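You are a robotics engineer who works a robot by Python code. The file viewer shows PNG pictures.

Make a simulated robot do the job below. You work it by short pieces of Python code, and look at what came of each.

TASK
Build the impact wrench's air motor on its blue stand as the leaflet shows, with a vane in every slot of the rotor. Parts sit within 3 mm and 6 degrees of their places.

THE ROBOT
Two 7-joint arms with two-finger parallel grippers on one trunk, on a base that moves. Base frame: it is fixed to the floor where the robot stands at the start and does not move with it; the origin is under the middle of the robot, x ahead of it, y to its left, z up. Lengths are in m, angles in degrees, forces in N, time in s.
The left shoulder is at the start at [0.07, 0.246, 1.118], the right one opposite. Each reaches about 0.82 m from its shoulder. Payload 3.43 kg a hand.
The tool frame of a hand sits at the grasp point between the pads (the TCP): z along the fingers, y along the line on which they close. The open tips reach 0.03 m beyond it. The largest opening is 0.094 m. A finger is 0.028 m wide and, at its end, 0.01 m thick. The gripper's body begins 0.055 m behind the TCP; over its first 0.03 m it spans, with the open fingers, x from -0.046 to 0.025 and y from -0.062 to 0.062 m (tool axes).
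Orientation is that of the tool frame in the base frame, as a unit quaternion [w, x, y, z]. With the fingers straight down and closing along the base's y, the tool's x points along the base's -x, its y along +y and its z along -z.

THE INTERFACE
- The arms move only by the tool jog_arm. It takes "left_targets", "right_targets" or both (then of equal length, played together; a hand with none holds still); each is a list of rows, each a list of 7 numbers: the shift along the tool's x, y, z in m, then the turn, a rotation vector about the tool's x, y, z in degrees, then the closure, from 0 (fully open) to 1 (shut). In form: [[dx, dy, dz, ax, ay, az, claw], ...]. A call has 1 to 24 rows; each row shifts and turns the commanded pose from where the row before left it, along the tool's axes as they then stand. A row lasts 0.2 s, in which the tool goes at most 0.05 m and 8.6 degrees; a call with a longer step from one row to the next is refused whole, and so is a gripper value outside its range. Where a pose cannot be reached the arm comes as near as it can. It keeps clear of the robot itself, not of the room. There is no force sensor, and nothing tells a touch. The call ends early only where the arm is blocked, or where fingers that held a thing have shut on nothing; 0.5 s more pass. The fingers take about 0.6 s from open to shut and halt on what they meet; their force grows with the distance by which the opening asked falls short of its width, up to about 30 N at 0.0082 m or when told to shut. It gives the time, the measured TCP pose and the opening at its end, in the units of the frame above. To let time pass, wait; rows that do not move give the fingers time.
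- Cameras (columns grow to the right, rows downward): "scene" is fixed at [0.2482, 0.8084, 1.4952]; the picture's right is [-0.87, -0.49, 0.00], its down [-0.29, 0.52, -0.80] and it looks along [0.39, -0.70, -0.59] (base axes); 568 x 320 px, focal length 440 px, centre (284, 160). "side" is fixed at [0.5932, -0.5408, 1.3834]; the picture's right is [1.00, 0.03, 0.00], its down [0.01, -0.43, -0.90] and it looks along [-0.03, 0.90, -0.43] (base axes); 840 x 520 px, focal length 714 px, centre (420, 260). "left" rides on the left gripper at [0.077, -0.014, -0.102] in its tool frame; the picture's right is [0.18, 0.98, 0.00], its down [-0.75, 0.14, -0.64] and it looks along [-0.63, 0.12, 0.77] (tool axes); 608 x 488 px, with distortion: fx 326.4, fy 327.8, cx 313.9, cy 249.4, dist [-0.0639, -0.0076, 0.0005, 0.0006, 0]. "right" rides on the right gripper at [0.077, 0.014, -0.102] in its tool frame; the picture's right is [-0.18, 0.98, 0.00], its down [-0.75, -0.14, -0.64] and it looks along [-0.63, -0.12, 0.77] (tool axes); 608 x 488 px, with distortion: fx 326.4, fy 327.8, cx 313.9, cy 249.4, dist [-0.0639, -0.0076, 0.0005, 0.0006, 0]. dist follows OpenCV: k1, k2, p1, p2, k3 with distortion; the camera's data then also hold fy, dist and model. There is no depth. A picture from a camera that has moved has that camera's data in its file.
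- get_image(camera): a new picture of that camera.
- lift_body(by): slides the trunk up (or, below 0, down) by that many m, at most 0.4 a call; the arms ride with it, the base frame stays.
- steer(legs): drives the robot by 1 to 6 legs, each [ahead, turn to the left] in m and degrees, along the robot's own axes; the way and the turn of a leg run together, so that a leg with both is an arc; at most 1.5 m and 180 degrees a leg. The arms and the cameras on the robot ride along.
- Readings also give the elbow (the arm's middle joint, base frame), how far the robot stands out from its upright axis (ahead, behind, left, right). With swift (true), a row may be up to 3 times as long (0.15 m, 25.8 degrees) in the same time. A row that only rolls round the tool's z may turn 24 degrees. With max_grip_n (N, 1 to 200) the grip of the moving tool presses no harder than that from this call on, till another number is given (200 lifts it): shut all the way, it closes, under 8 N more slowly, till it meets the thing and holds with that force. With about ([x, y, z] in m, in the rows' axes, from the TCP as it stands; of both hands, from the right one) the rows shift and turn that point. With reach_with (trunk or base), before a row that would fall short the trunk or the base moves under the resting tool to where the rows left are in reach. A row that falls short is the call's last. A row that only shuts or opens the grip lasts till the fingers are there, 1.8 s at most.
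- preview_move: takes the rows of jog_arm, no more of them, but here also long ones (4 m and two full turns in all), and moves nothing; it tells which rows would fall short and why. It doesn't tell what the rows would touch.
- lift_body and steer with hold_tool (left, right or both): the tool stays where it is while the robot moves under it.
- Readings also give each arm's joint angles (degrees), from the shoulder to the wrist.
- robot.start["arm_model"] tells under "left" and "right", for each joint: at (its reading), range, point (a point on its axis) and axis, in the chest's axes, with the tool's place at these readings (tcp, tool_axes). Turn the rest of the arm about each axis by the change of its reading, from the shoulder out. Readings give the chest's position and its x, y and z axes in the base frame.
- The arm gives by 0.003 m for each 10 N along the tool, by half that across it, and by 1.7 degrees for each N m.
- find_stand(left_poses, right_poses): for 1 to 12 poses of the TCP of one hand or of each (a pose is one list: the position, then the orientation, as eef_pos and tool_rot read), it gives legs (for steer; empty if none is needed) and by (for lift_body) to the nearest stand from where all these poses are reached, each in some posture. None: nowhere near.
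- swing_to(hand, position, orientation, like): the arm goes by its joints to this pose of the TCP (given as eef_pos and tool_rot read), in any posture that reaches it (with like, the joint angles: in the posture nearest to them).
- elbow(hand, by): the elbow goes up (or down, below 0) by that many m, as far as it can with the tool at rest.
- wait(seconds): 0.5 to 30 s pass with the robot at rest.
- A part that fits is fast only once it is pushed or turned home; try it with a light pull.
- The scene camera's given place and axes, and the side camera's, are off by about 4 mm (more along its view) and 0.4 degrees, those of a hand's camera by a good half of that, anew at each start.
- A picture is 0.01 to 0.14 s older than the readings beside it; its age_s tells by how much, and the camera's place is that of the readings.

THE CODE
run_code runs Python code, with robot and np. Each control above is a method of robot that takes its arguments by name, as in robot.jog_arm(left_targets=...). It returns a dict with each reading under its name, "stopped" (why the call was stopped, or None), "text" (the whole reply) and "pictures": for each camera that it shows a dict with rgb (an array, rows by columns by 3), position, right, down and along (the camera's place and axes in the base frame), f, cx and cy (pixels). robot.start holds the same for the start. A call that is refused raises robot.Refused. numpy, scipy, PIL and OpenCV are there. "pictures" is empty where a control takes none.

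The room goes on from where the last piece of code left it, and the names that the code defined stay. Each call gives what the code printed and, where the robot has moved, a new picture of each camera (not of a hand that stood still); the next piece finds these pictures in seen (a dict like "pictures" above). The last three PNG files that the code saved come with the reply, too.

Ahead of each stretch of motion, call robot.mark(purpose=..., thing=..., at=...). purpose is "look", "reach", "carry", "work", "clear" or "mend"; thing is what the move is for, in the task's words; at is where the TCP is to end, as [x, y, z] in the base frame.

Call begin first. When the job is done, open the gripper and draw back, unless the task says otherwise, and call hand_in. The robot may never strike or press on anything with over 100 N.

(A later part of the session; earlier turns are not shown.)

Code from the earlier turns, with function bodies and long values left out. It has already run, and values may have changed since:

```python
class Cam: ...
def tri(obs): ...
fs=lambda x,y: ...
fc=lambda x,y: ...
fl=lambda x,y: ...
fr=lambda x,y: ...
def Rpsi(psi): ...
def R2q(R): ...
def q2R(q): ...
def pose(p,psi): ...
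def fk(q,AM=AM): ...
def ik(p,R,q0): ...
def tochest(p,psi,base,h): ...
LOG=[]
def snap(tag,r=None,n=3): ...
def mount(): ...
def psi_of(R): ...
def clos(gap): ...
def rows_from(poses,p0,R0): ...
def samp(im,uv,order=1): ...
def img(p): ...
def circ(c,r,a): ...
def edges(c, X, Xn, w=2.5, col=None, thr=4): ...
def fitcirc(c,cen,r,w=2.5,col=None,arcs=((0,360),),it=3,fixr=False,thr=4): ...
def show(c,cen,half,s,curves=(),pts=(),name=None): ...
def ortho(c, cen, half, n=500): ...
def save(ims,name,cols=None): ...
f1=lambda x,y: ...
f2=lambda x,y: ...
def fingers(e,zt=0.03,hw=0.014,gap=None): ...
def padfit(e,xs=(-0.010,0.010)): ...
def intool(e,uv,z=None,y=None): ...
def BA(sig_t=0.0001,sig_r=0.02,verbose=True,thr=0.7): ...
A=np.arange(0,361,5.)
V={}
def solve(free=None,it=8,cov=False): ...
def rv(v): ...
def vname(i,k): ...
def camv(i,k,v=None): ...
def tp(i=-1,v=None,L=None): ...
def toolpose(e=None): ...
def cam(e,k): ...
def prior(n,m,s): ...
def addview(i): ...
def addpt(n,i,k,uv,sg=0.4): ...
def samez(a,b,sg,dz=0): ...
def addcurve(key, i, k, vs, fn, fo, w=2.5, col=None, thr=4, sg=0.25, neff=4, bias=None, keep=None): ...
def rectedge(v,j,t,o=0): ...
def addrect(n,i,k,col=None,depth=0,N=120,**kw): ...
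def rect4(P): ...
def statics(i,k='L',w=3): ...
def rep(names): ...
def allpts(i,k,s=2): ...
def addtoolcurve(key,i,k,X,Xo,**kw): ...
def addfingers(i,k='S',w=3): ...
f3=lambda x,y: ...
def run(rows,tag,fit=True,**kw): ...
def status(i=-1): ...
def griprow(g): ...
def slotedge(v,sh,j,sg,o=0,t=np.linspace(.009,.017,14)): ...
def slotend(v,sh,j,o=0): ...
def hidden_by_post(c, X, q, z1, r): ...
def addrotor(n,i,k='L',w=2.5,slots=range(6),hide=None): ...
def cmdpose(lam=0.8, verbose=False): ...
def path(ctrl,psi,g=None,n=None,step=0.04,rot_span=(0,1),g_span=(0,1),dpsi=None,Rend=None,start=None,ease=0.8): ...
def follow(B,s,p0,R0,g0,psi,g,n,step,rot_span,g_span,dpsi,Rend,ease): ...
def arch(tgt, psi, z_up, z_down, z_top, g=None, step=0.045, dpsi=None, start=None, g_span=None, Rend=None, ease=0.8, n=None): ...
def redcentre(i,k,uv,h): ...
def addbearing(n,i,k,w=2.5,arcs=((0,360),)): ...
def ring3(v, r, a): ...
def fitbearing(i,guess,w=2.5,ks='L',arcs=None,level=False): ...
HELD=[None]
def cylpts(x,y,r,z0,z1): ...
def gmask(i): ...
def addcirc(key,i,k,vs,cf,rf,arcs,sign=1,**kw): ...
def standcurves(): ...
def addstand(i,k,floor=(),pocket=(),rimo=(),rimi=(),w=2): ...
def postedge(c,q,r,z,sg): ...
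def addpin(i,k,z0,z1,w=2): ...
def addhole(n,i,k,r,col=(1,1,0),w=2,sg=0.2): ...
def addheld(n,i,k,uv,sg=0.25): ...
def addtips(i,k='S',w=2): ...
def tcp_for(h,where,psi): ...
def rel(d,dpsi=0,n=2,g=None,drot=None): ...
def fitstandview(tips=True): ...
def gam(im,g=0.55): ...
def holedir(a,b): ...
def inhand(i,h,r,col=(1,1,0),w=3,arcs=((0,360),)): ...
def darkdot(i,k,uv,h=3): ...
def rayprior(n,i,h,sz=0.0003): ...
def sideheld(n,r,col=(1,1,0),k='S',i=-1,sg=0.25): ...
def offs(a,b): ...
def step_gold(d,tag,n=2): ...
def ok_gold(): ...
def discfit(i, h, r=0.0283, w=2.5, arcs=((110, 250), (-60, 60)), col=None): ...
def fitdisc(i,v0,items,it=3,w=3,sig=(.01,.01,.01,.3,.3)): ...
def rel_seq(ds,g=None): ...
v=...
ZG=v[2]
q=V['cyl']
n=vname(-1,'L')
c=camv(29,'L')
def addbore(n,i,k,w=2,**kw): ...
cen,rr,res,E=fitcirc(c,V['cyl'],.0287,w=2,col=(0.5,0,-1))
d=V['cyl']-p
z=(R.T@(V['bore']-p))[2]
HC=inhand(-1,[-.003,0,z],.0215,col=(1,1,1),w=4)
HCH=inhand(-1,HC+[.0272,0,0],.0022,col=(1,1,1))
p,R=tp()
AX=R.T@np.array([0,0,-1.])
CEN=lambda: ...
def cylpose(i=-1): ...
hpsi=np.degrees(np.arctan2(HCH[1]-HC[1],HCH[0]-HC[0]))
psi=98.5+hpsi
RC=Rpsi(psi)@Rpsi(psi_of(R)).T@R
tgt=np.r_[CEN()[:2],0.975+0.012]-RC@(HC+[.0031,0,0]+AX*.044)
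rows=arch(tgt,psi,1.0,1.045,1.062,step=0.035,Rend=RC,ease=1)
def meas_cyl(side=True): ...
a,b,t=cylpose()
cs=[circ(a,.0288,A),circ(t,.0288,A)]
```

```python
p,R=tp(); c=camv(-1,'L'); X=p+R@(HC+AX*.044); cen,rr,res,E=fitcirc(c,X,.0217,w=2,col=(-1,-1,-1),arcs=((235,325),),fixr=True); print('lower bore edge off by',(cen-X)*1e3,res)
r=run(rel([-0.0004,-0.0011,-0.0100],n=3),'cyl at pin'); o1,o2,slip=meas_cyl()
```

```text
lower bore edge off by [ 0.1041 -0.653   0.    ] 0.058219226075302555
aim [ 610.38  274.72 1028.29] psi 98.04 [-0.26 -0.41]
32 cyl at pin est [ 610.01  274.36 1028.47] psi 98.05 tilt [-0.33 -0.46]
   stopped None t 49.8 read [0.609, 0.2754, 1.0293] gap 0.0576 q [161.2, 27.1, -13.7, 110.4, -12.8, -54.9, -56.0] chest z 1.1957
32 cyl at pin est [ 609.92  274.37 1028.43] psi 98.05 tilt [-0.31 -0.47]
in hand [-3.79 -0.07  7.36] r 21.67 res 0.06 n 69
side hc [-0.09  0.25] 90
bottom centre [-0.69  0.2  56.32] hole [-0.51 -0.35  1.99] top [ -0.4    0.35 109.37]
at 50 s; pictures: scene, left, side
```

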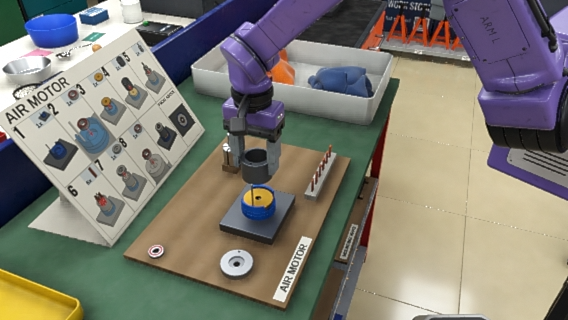

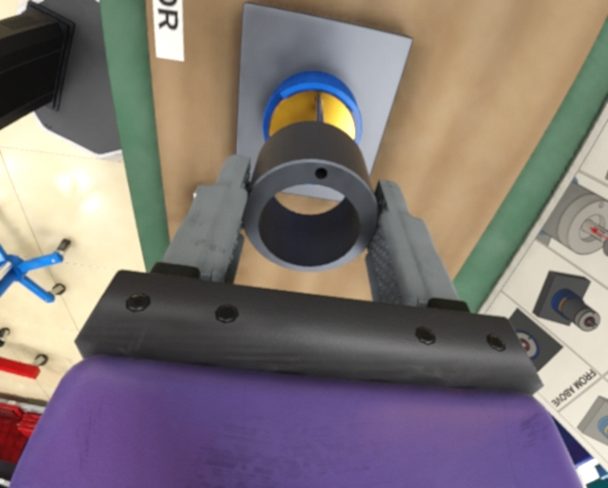

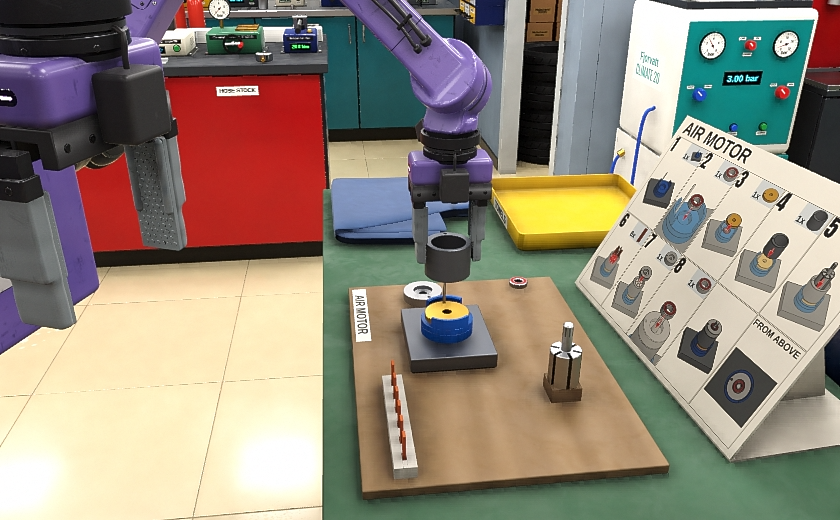

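```python
r=run(rel_seq([[0.45,0.1,-1],[0.45,0.1,-3],[0.45,0.1,-6.5]]),'cyl on pin'); LOG[-1]['contact']=True; o1,o2,slip=meas_cyl(); inhand(-1,HCH,.0022,col=(1,1,1))
```

```text
aim [ 610.33  274.44 1021.9 ] psi 98.05 [-0.31 -0.46]
33 cyl on pin est [ 610.94  274.87 1022.09] psi 98.05 tilt [-0.32 -0.44]
   stopped None t 50.9 read [0.6106, 0.2746, 1.0213] gap 0.0576 q [160.2, 27.4, -13.6, 110.2, -13.2, -54.0, -56.2] chest z 1.1956
33 cyl on pin est [ 610.9   274.94 1022.08] psi 98.06 tilt [-0.31 -0.45]
in hand [-3.79 -0.07  7.36] r 21.66 res 0.06 n 69
side hc [-0.04  0.23] 90
bottom centre [ 0.29  0.79 49.98] hole [ 0.46  0.23 -4.35] top [  0.58   0.92 103.03]
in hand [22.95 -0.24  7.37] r 2.25 res 0.00 n 90
at 51 s; pictures: scene, left, side
```

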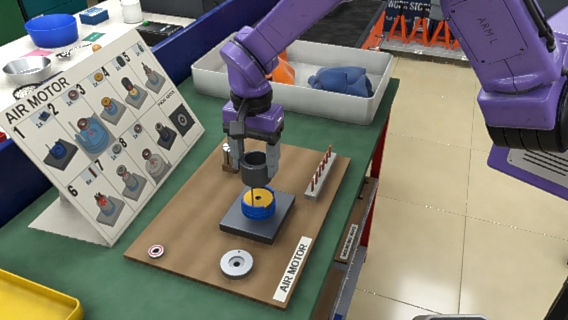

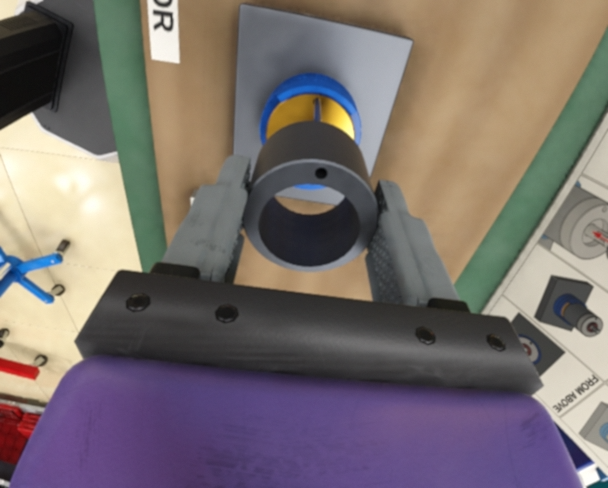

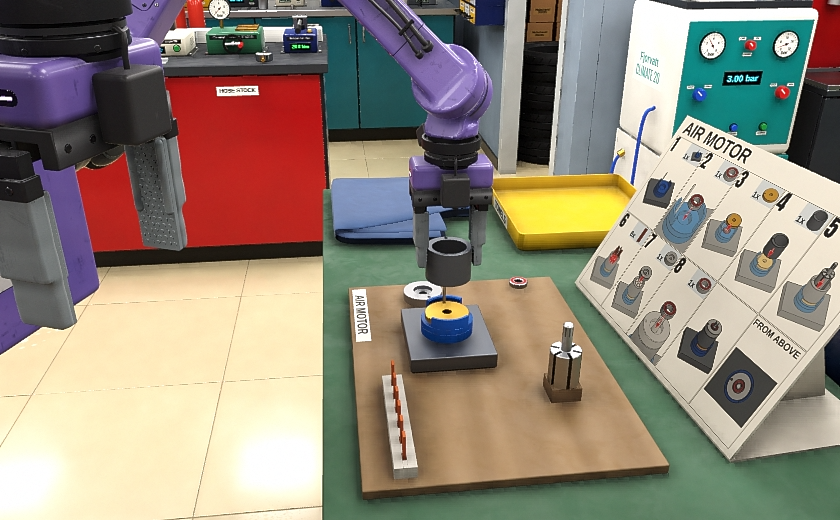

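```python
robot.mark(purpose="carry",thing="cylinder",at=[0.6105,0.2742,0.9715])
def step_cyl(d,tag,n):
    z0=tp()[0][2]; r=run(rel(d,n=n),tag); LOG[-1]['contact']=True; o1,o2,slip=meas_cyl(); short=tp()[0][2]-z0-d[2]; print('short',round(short*1e3,2),'slip',round(slip*1e3,2)); return o1,(slip<4e-4 and short<0.0018)
o1,ok=step_cyl([-0.0003,-0.0006,-0.012],'cyl down 1',3)
if ok: o1,ok=step_cyl([-o1[0]*.7,-o1[1]*.7,0.0075-o1[2]],'cyl down 2',6)
if ok: o1,ok=step_cyl([-o1[0]*.8,-o1[1]*.8,-0.0055],'cyl in rim',3)
a,b,t=cylpose()
save([gam(show(camv(-1,'L'),(a+t)/2,110,4),.8),show(camv(-1,'S'),(a+t)/2,44,10)],'a.png')
```

```text
aim [ 610.55  274.3  1010.05] psi 98.06 [-0.31 -0.45]
34 cyl down 1 est [ 610.54  273.92 1009.51] psi 98.06 tilt [-0.29 -0.32]
   stopped None t 52.0 read [0.6094, 0.2737, 1.0095] gap 0.0576 q [158.4, 27.6, -13.4, 110.4, -14.4, -51.7, -56.4] chest z 1.1957
34 cyl down 1 est [ 610.46  273.96 1009.49] psi 98.08 tilt [-0.27 -0.33]
in hand [-3.75 -0.06  7.36] r 21.65 res 0.06 n 73
side hc [0.02 0.16] 90
bottom centre [-0.09 -0.08 37.39] hole [  0.07  -0.63 -16.89] top [ 0.16 -0.04 90.44]
short -0.58 slip 0.06
aim [610.45 274.02 979.58] psi 98.08 [-0.26 -0.32]
35 cyl down 2 est [610.05 273.88 979.86] psi 98.05 tilt [-0.29 -0.28]
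   stopped None t 53.6 read [0.6096, 0.2742, 0.9791] gap 0.0576 q [153.8, 28.2, -12.8, 110.3, -16.7, -46.7, -57.1] chest z 1.1974
35 cyl down 2 est [610.03 273.91 979.86] psi 98.06 tilt [-0.28 -0.29]
in hand [-3.8  -0.07  7.36] r 21.61 res 0.07 n 88
side hc [ 0.01 -0.08] 90
bottom centre [-0.54 -0.07  7.79] hole [ -0.37  -0.62 -46.48] top [-0.27 -0.05 60.84]
short 0.29 slip 0.02
aim [610.45 273.98 974.37] psi 98.06 [-0.29 -0.29]
36 cyl in rim est [610.54 274.09 976.62] psi 98.08 tilt [-0.14 -0.4 ]
   stopped None t 54.5 read [0.6102, 0.2732, 0.9768] gap 0.0576 q [153.0, 28.5, -12.7, 109.8, -16.9, -46.2, -57.3] chest z 1.1955
36 cyl in rim est [610.57 274.13 976.64] psi 98.09 tilt [-0.15 -0.41]
in hand [-3.8  -0.06  7.36] r 21.63 res 0.05 n 90
side hc [-0.03  0.25] 90
bottom centre [0.12 0.03 4.55] hole [  0.28  -0.53 -49.78] top [ 0.28  0.13 57.6 ]
short 2.25 slip 0.01
at 55 s; pictures: scene, left, side, a.png
```

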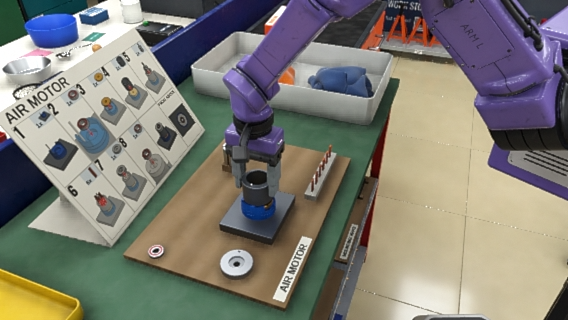

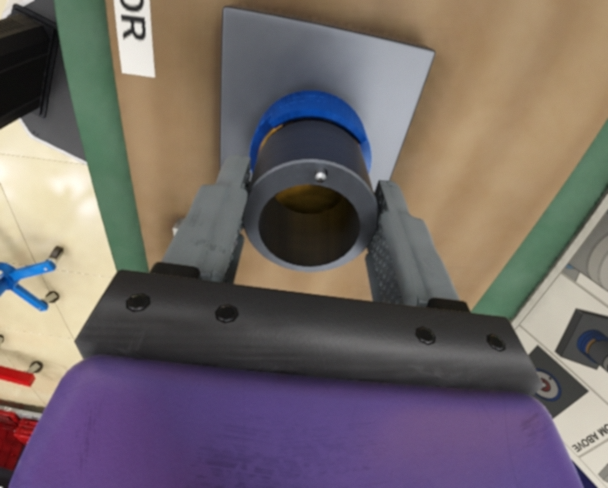

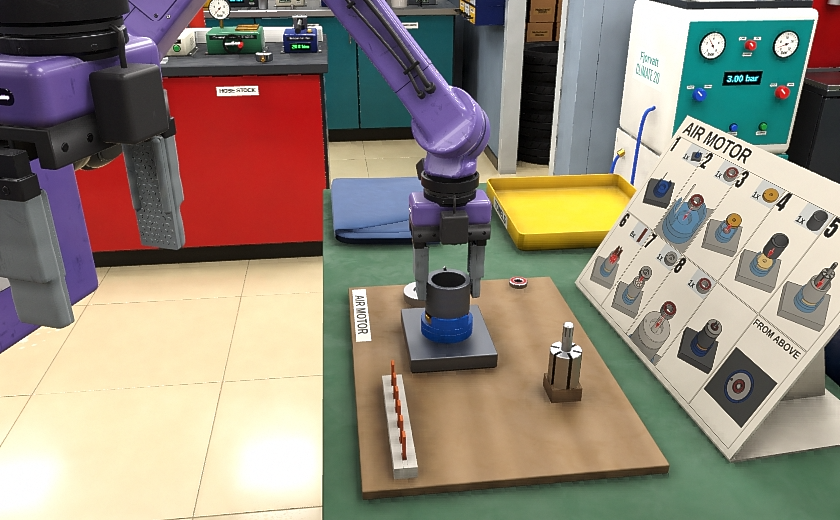

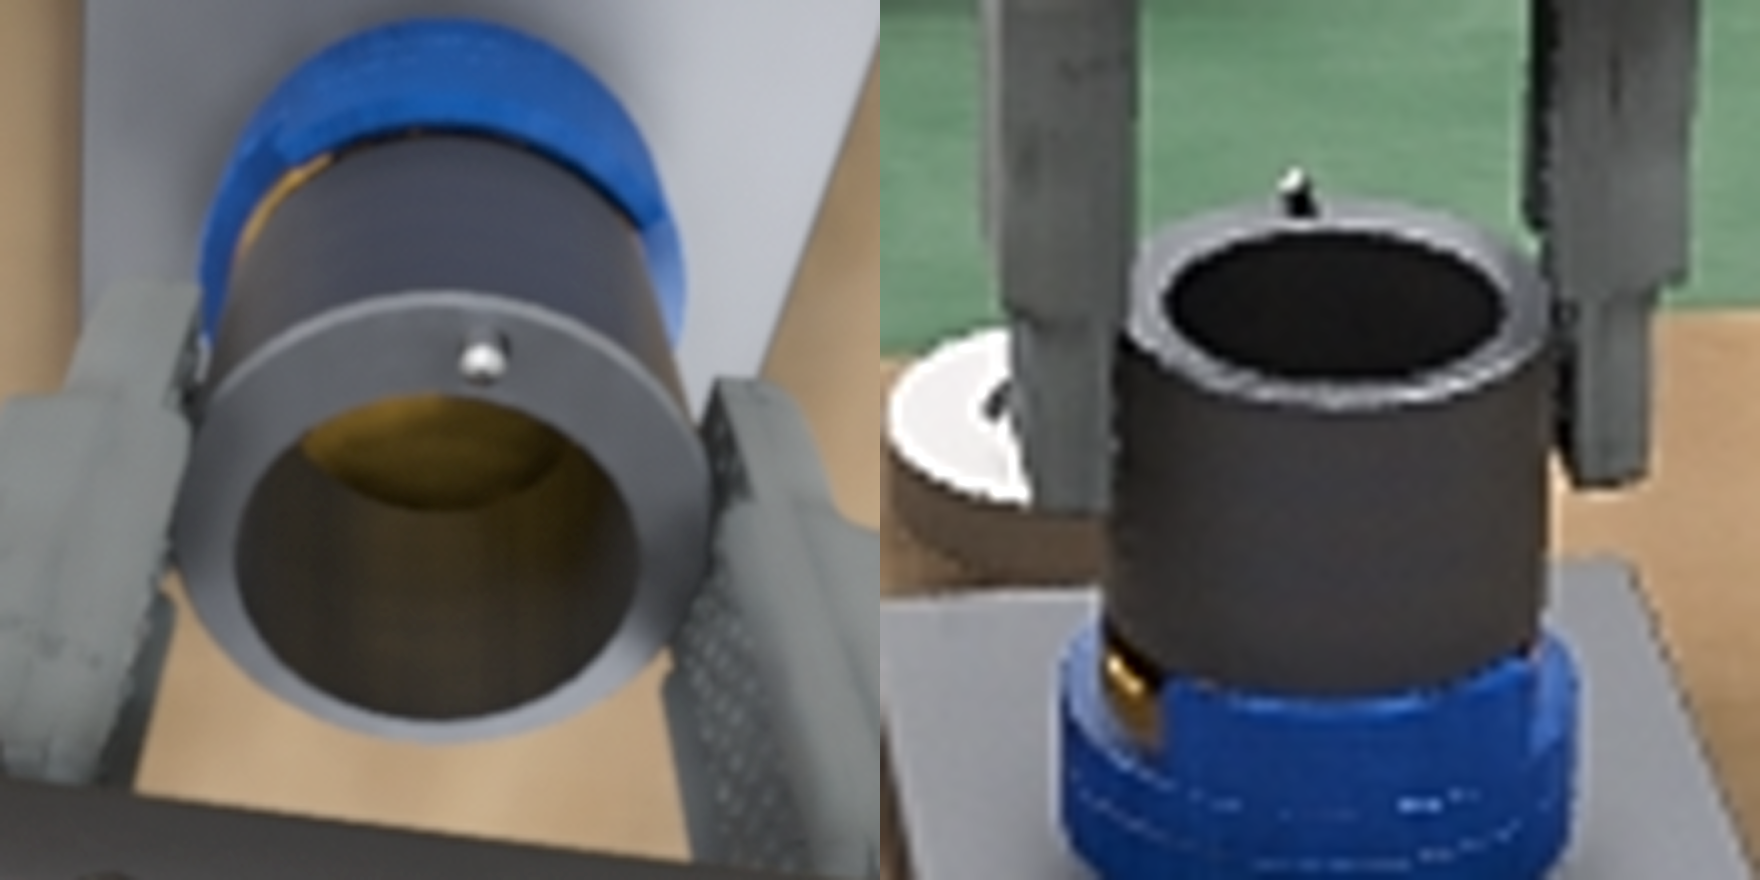

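```python
r=run(rel_seq([[-0.4,-0.1,0],[-0.8,-0.2,0]]),'cyl ease'); LOG[-1]['contact']=True; o1,o2,slip=meas_cyl()
```

```text
aim [609.76 273.92 976.62] psi 98.09 [-0.14 -0.4 ]
37 cyl ease est [610.61 273.99 973.41] psi 98.04 tilt [-0.39 -0.33]
   stopped None t 55.3 read [0.6104, 0.2747, 0.974] gap 0.0576 q [152.9, 28.5, -12.8, 110.1, -17.1, -45.9, -57.3] chest z 1.1966
37 cyl ease est [610.61 274.07 973.42] psi 98.05 tilt [-0.39 -0.35]
in hand [-3.78 -0.08  7.36] r 21.62 res 0.05 n 78
side hc [-0.05  0.29] 90
bottom centre [-0.06  0.02  1.33] hole [  0.11  -0.54 -52.96] top [ 0.29  0.07 54.38]
at 55 s; pictures: scene, left, side
```

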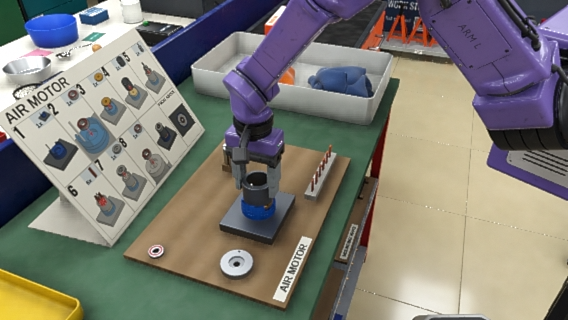

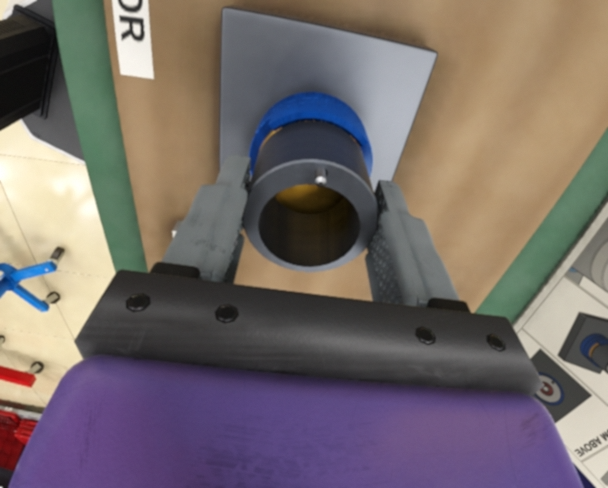

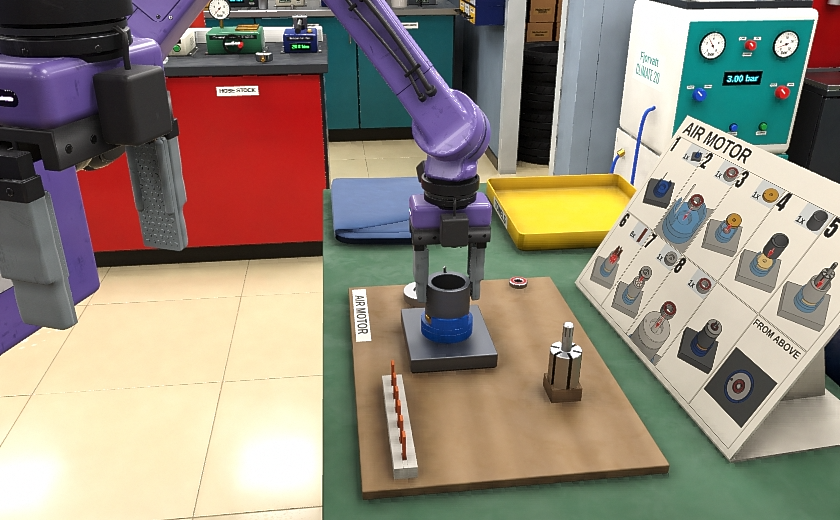

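```python
r=run(rel_seq([[-0.1,0,-1.8],[-0.1,0,-3.6]]),'cyl seated'); LOG[-1]['contact']=True; o1,o2,slip=meas_cyl()
robot.mark(purpose="clear",thing="cylinder",at=[0.6105,0.2742,0.9715])
r=run(griprow(clos(0.070)),'cyl released'); fitstandview(tips=False)
p,R=tp(-2); V['bore2']=p+R@HC
for it in range(2): print([addbore('bore2',-1,k,w=3 if k=='L' else 1.5) for k in 'LSC']); solve(['bore2'])
rep(['bore2']); print((V['bore2']-CEN())*1e3, V['bore2'][2]-ZG)
save([gam(show(camv(-1,'L'),V['bore2'],110,4),.8),show(camv(-1,'S'),V['bore2']-[0,0,.02],44,10)],'a.png')
```

```text
aim [610.48 274.05 969.8 ] psi 98.05 [-0.39 -0.34]
38 cyl seated est [610.21 273.88 972.26] psi 98.05 tilt [-0.13 -0.24]
   stopped None t 56.3 read [0.6097, 0.2733, 0.9722] gap 0.0576 q [152.5, 28.4, -12.7, 110.1, -17.4, -45.3, -57.3] chest z 1.1967
38 cyl seated est [610.24 273.94 972.28] psi 98.06 tilt [-0.14 -0.25]
in hand [-3.76 -0.05  7.36] r 21.62 res 0.05 n 79
side hc [-0.01  0.27] 89
bottom centre [-0.2  -0.02  0.19] hole [ -0.03  -0.58 -54.07] top [-0.04 -0.05 53.24]
aim [610.24 273.92 972.27] psi 98.06 [-0.14 -0.24]
39 cyl released est [609.57 273.19 972.12] psi 97.97 tilt [-0.07 -0.26]
   stopped None t 57.0 read [0.6085, 0.2731, 0.9725] gap 0.0698 q [152.6, 28.4, -12.8, 110.3, -17.5, -45.0, -57.4] chest z 1.1967
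39 cyl released est [609.66 273.41 972.16] psi 98.02 tilt [-0.1  -0.29]
[[0], [118], [112]]
[[0], [119], [112]]
bore2 [610.5  269.73 964.64] [0.17 0.25 0.15]
[ 0.2055 -3.498  52.9686] 0.043919530087482506
at 57 s; pictures: scene, left, side, a.png
```

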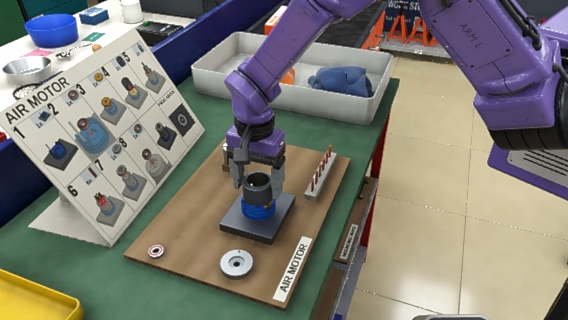

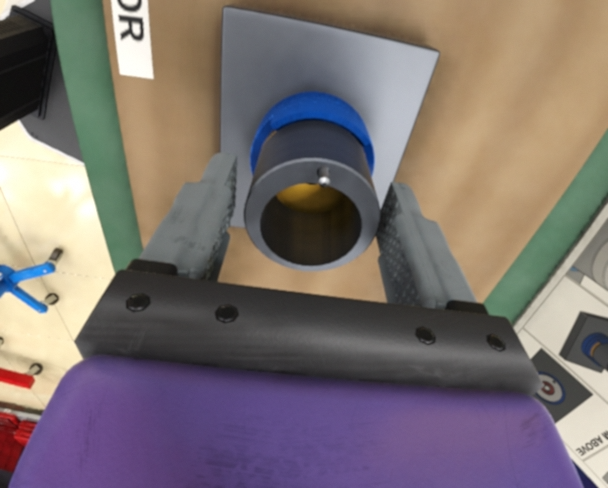

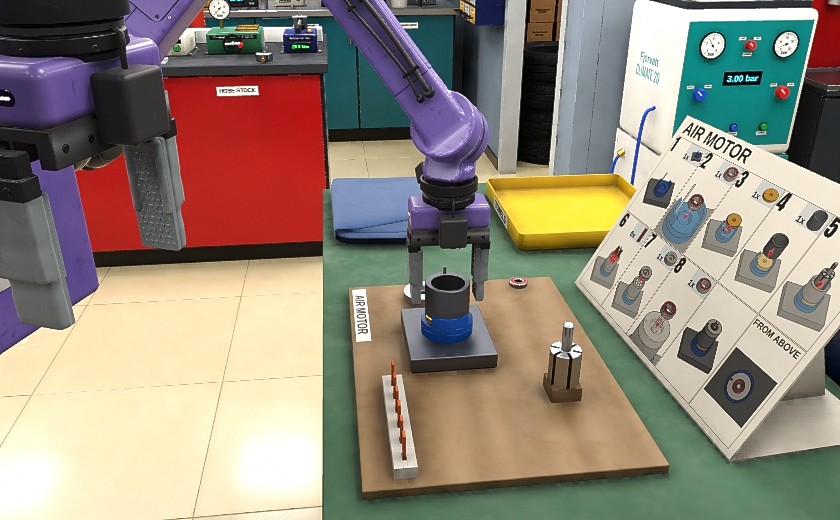

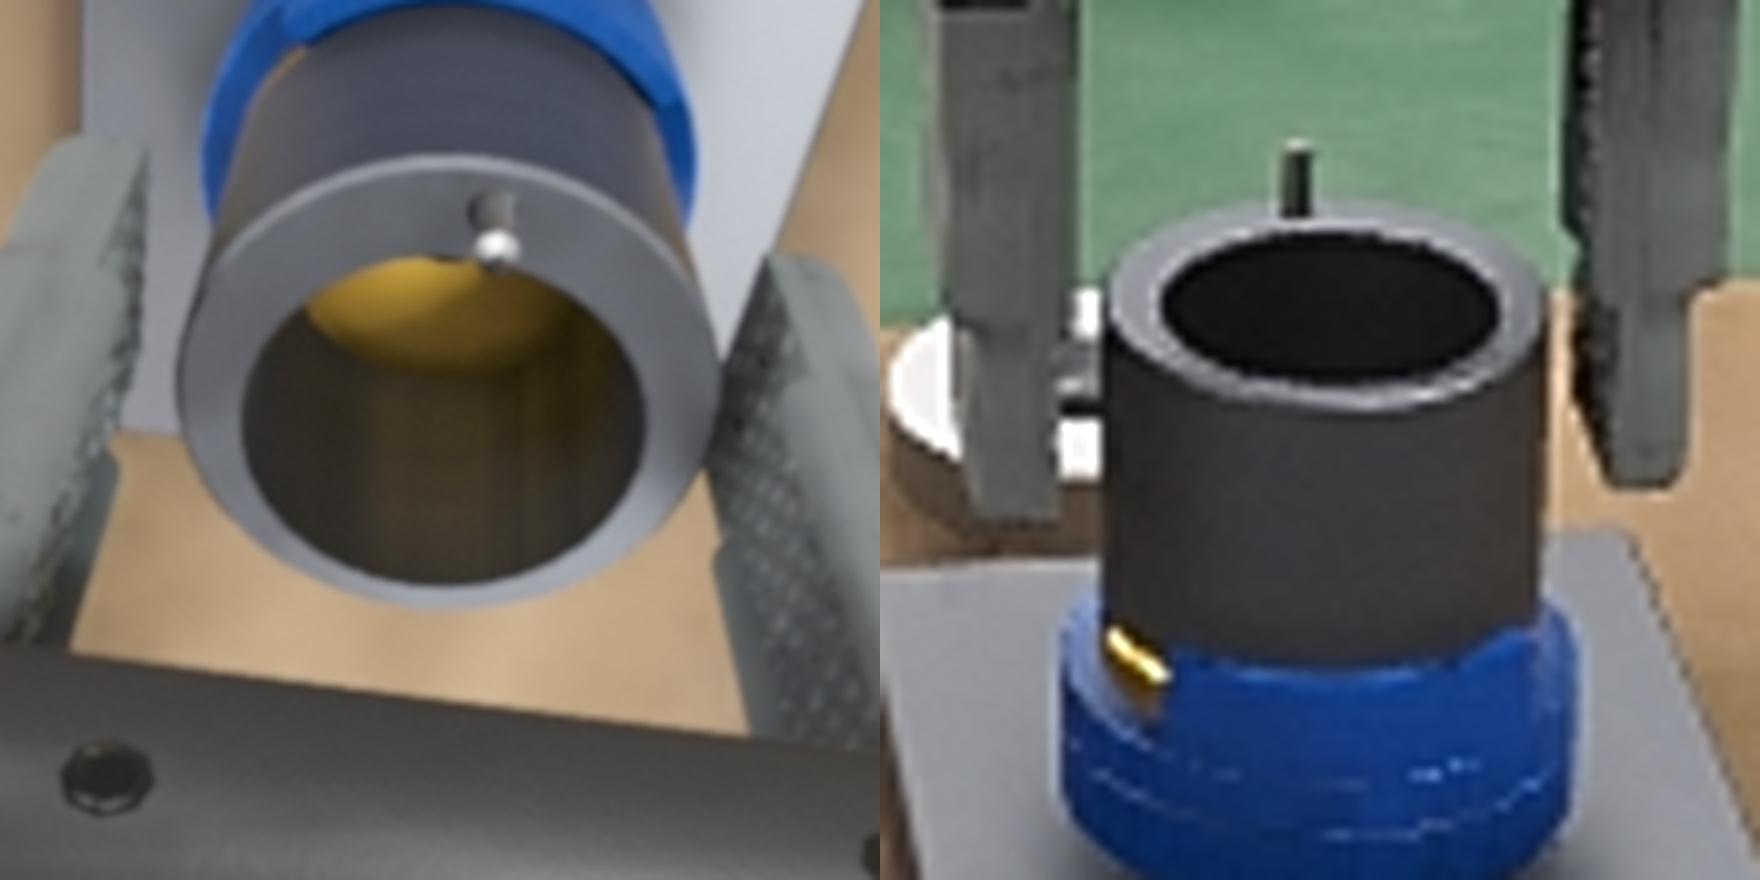

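```python
HELD[0]=None; LOG[39].pop('_m'); print(addbore('bore2',39,'L',3)); solve(['bore2','V39']); rep(['bore2'])
cs_,cc_=camv(0,'S'),camv(0,'C')
TL,r1=tri([(cs_,np.array([560+510/4,100+62/4])),(camv(1,'L'),np.array([603,392.]))])
BL,r2=tri([(cs_,np.array([560+58/4,100+738/4])),(cc_,np.array([553/5,20+1135/5])),(camv(1,'L'),np.array([150+1484/4,737/4]))])
BR,r3=tri([(cs_,np.array([560+683/4,100+1447/4])),(cc_,np.array([1026/5,20+550/5])),(camv(1,'L'),np.array([264,247.]))])
print(TL,BL,BR,r1,r2,r3)
def leaflet(c,u0,u1,v0,v1,ppm):
    ex=(BR-BL); W=np.linalg.norm(ex); ex/=W; ey=TL-BL; ey=ey-ex*(ey@ex); H=np.linalg.norm(ey); ey/=H
    u=np.arange(u0*W,u1*W,1/ppm); v=np.arange(v1*H,v0*H,-1/ppm); X=BL+u[None,:,None]*ex+v[:,None,None]*ey
    return np.clip(samp(img(c.p),c.proj(X),3),0,255).astype(np.uint8)
save([leaflet(cs_,0,1,0,1,4200)],'a.png')
save([leaflet(camv(1,'L'),0,.42,0,.5,5000),leaflet(cc_,0,.42,0,.5,5000)],'b.png')
save([leaflet(camv(31,'L'),.15,.62,0,.3,5000),leaflet(camv(17,'L'),.15,.62,0,.3,5000)],'c.png')
```

```text
[111]
bore2 [610.64 270.03 964.61] [0.09 0.12 0.11]
[0.9603 0.5048 1.1234] [0.8158 0.4723 0.8614] [0.9089 0.0615 0.863 ] [array([-0. ,  0.1]), array([0. , 0.1])] [array([ 0.7, -0.7]), array([0.3, 0.4]), array([-0.3, -0.3])] [array([-0.7, -0.3]), array([-0.1,  0.4]), array([-0.6,  0.6])]
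at 57 s; pictures: a.png, b.png, c.png
```

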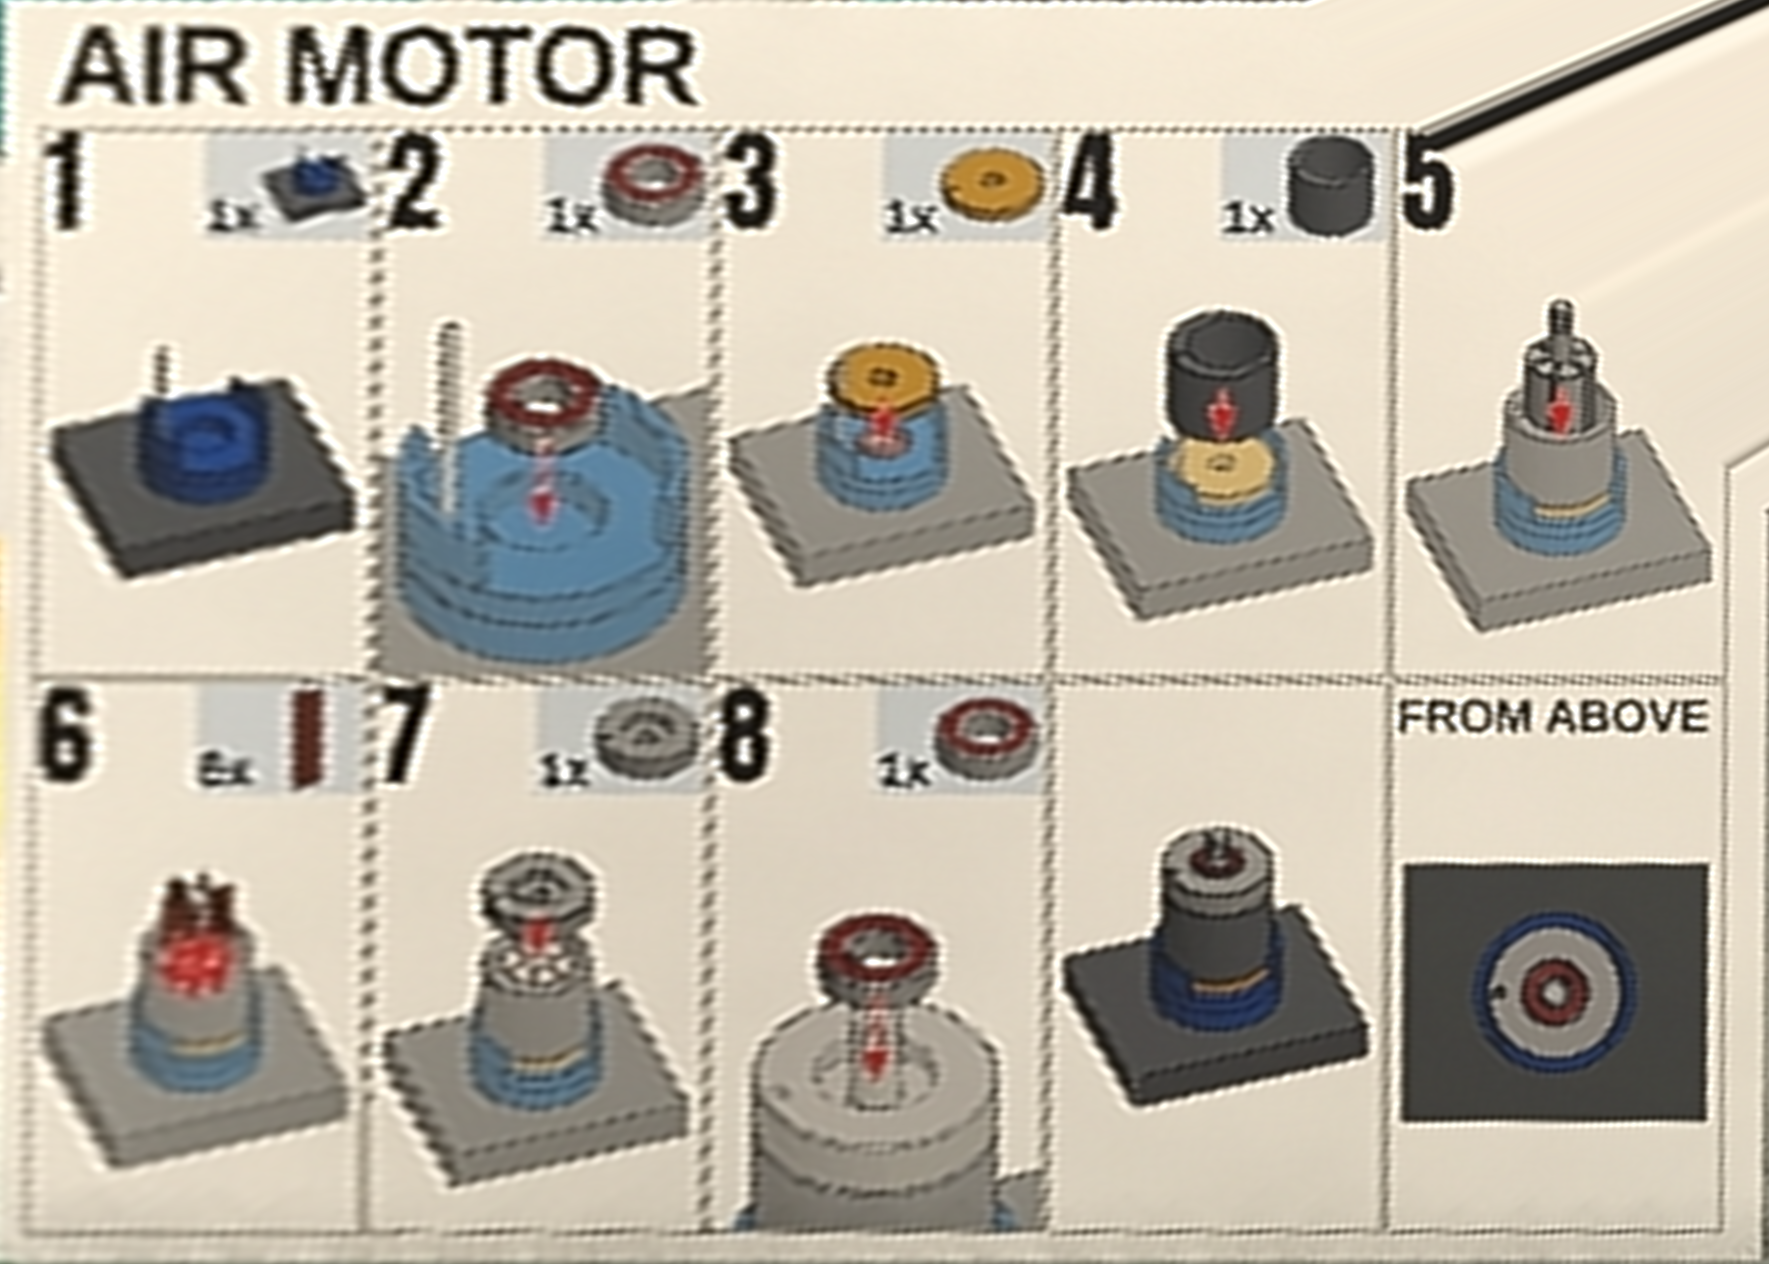

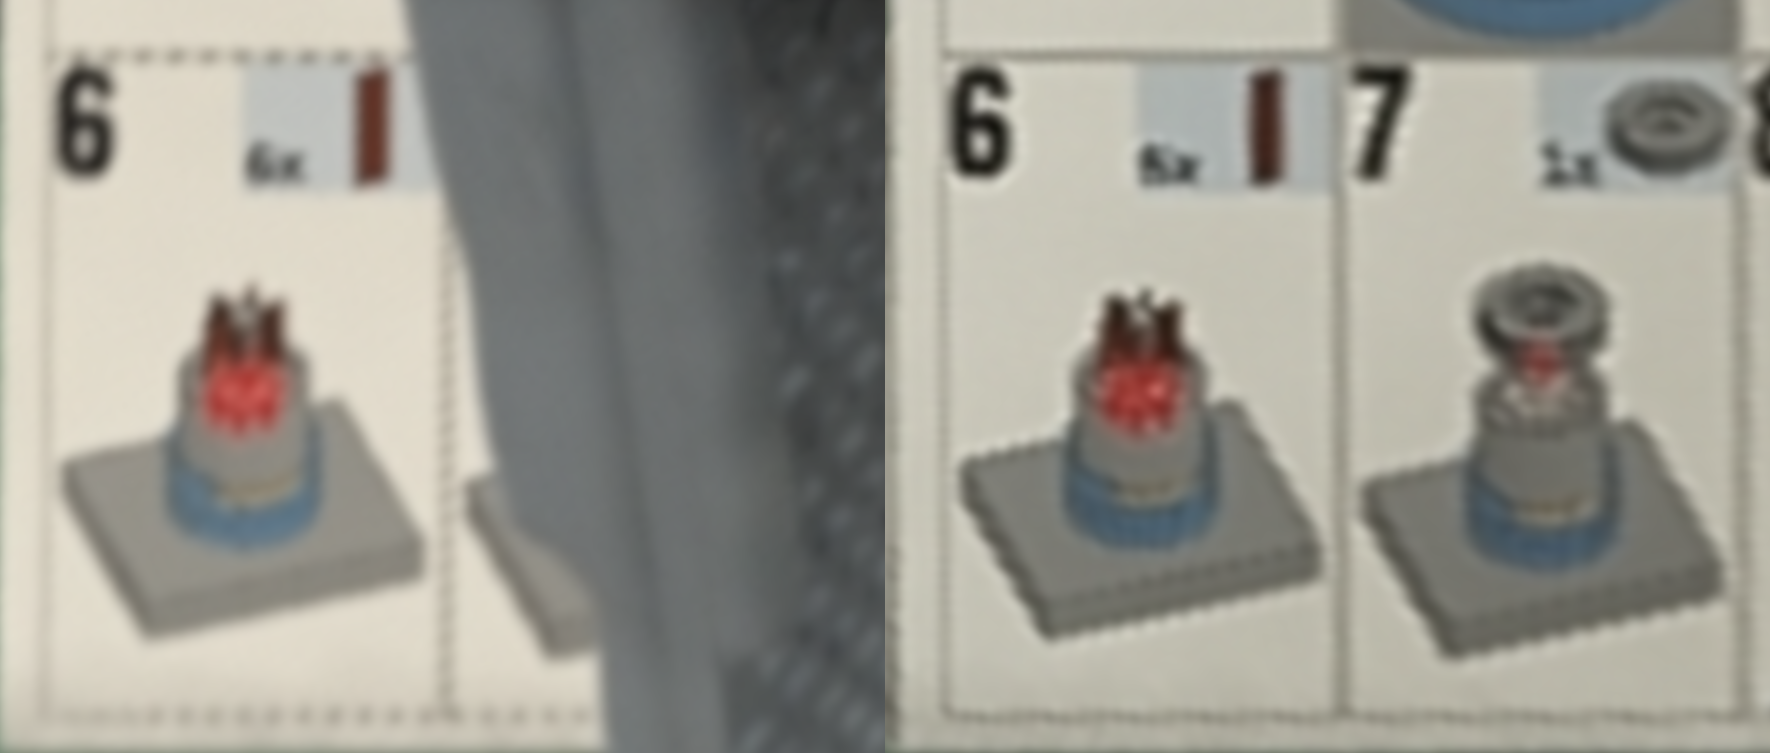

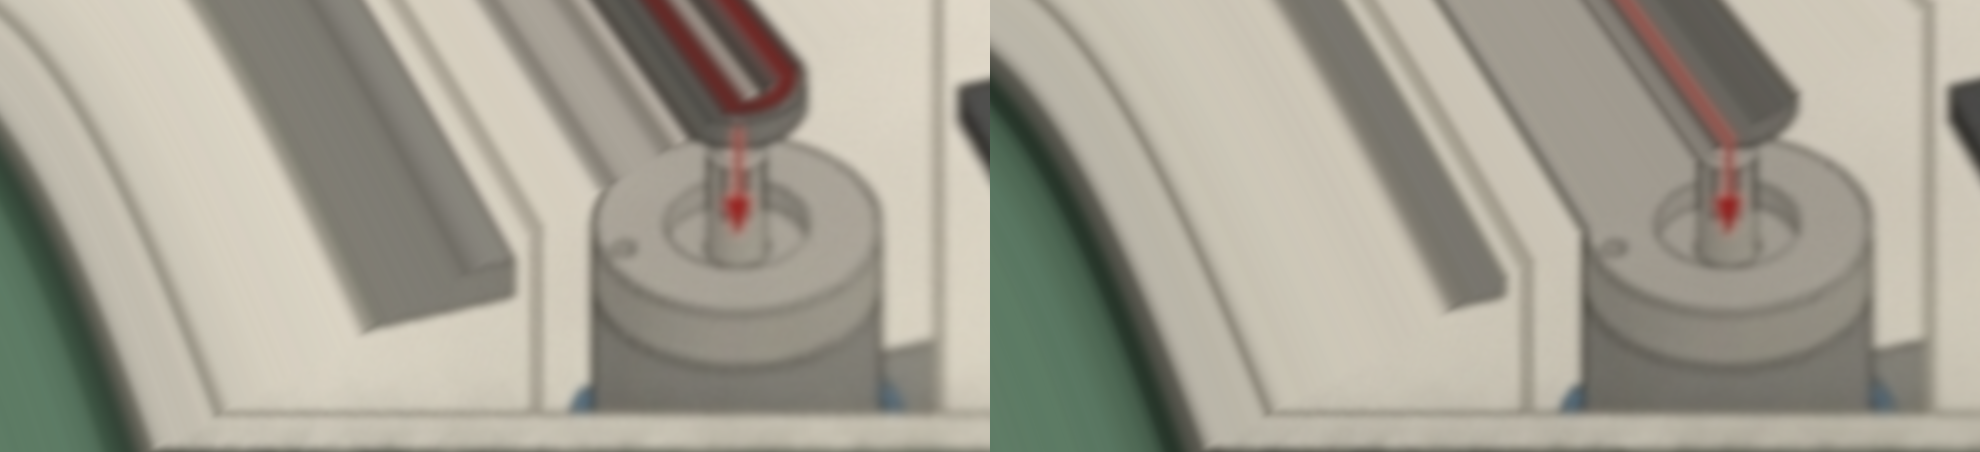

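```python
save([leaflet(cs_,.82,.94,.58,.78,14000),leaflet(cc_,.82,.94,.58,.78,14000),leaflet(cs_,.245,.365,.14,.34,14000),leaflet(cc_,.89,.98,.78,.92,14000)],'a.png',2)
```

```text
at 57 s; pictures: a.png
```

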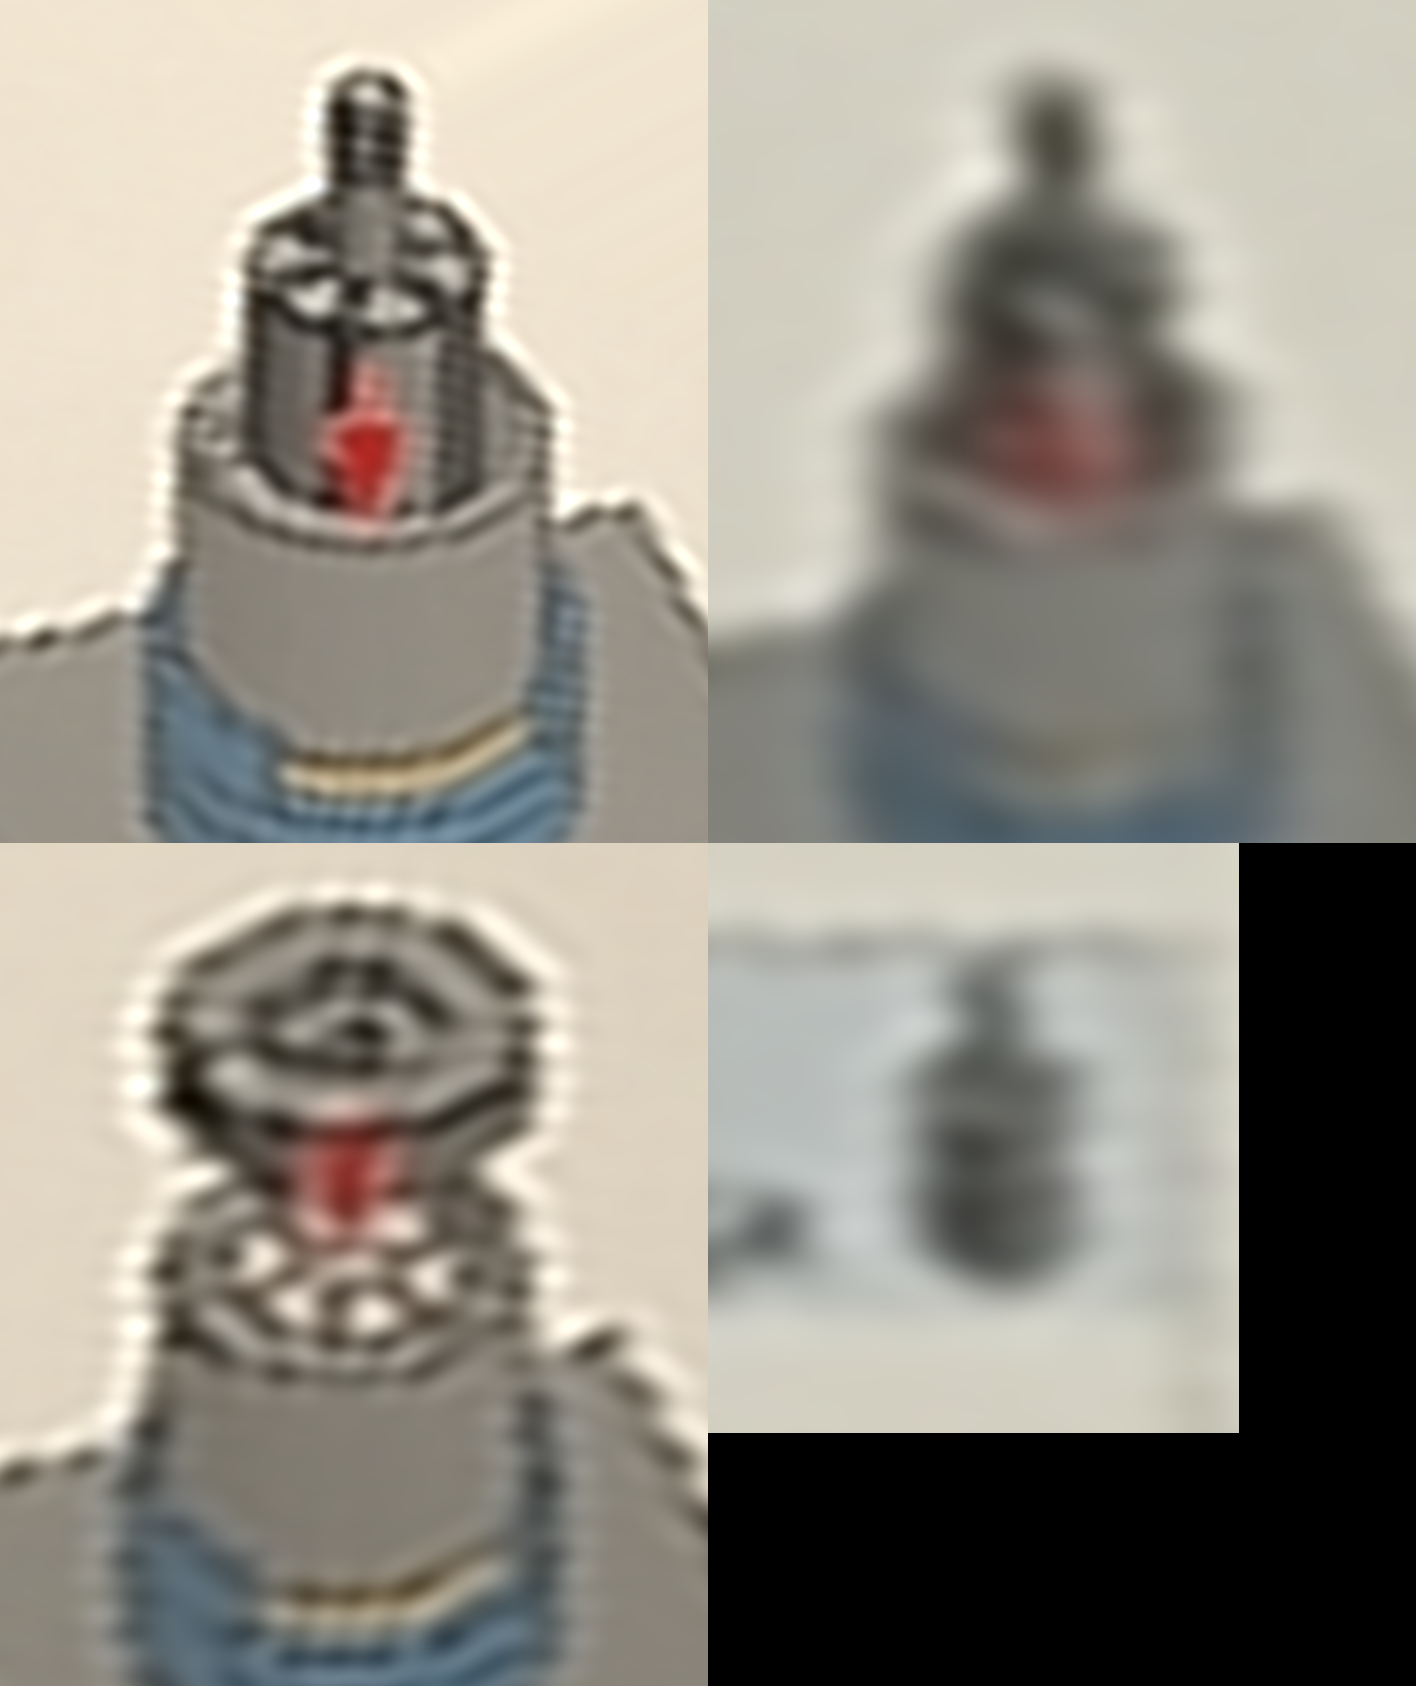

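```python
q=V['rotor']; tgt=[q[0],q[1],q[2]+0.010+0.03]; print(q,np.degrees(q[3]))
robot.mark(purpose="reach",thing="rotor",at=tgt)
rows=arch(tgt,98.3,1.005,1.005,1.025,g=clos(0.028),step=0.04,ease=1)
r=run(rows,'at rotor'); n=vname(-1,'L')
print(addrotor('rotor',-1,w=4)); solve([n]); print(addrotor('rotor',-1),addtips(-1)); solve([n]); status(); p,R=tp(); print(R.T@(V['rotor'][:3]-p)); _=cmdpose(verbose=True)
save([gam(show(camv(-1,'L'),V['rotor'][:3],110,4),.8),show(camv(-1,'S'),V['rotor'][:3],55,8,fingers(LOG[-1]))],'a.png')
```

```text
[ 0.7469  0.1673  0.9321 -1.4252] -81.65986342937316
aim [746.65 167.26 972.58] psi 98.27 [0.02 0.04]
40 at rotor est [745.77 166.11 973.26] psi 97.98 tilt [-0.05  0.32]
   stopped None t 59.3 read [0.7472, 0.1659, 0.9727] gap 0.0276 q [125.7, 17.6, 6.0, 72.0, -1.6, -64.0, -49.5] chest z 1.1967
122
121 [10, 10]
40 at rotor est [746.2  165.92 973.13] psi 97.92 tilt [-0.17  0.35]
[0.001  0.0009 0.041 ]
  dev [-0.1   1.6  -0.98] [-0.03  0.01 -0.03]
  dev [ 0.21  1.46 -1.33] [-0.04  0.05 -0.02]
  dev [-0.76  0.86 -2.01] [ 0.05 -0.18  0.17]
  dev [ 0.25  1.6  -1.58] [ 0.07 -0.15  0.17]
  dev [ 0.96  0.98 -0.46] [ 0.05 -0.14  0.18]
  dev [ 1.64  1.02 -0.75] [ 0.03 -0.18  0.21]
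  dev [ 0.16 -2.05 -0.76] [-0.13 -0.23  0.3 ]
  dev [ 1.36  0.05 -1.25] [-0.17 -0.3   0.24]
  dev [ 0.48  1.49 -1.48] [-0.26  0.09  0.17]
  dev [-0.    1.08 -1.36] [-0.3   0.14  0.18]
  dev [-0.04  0.42 -0.16] [-0.11 -0.09  0.13]
  dev [-0.23 -0.61  0.81] [ 0.2   0.1  -0.22]
at 59 s; pictures: scene, left, side, a.png
```

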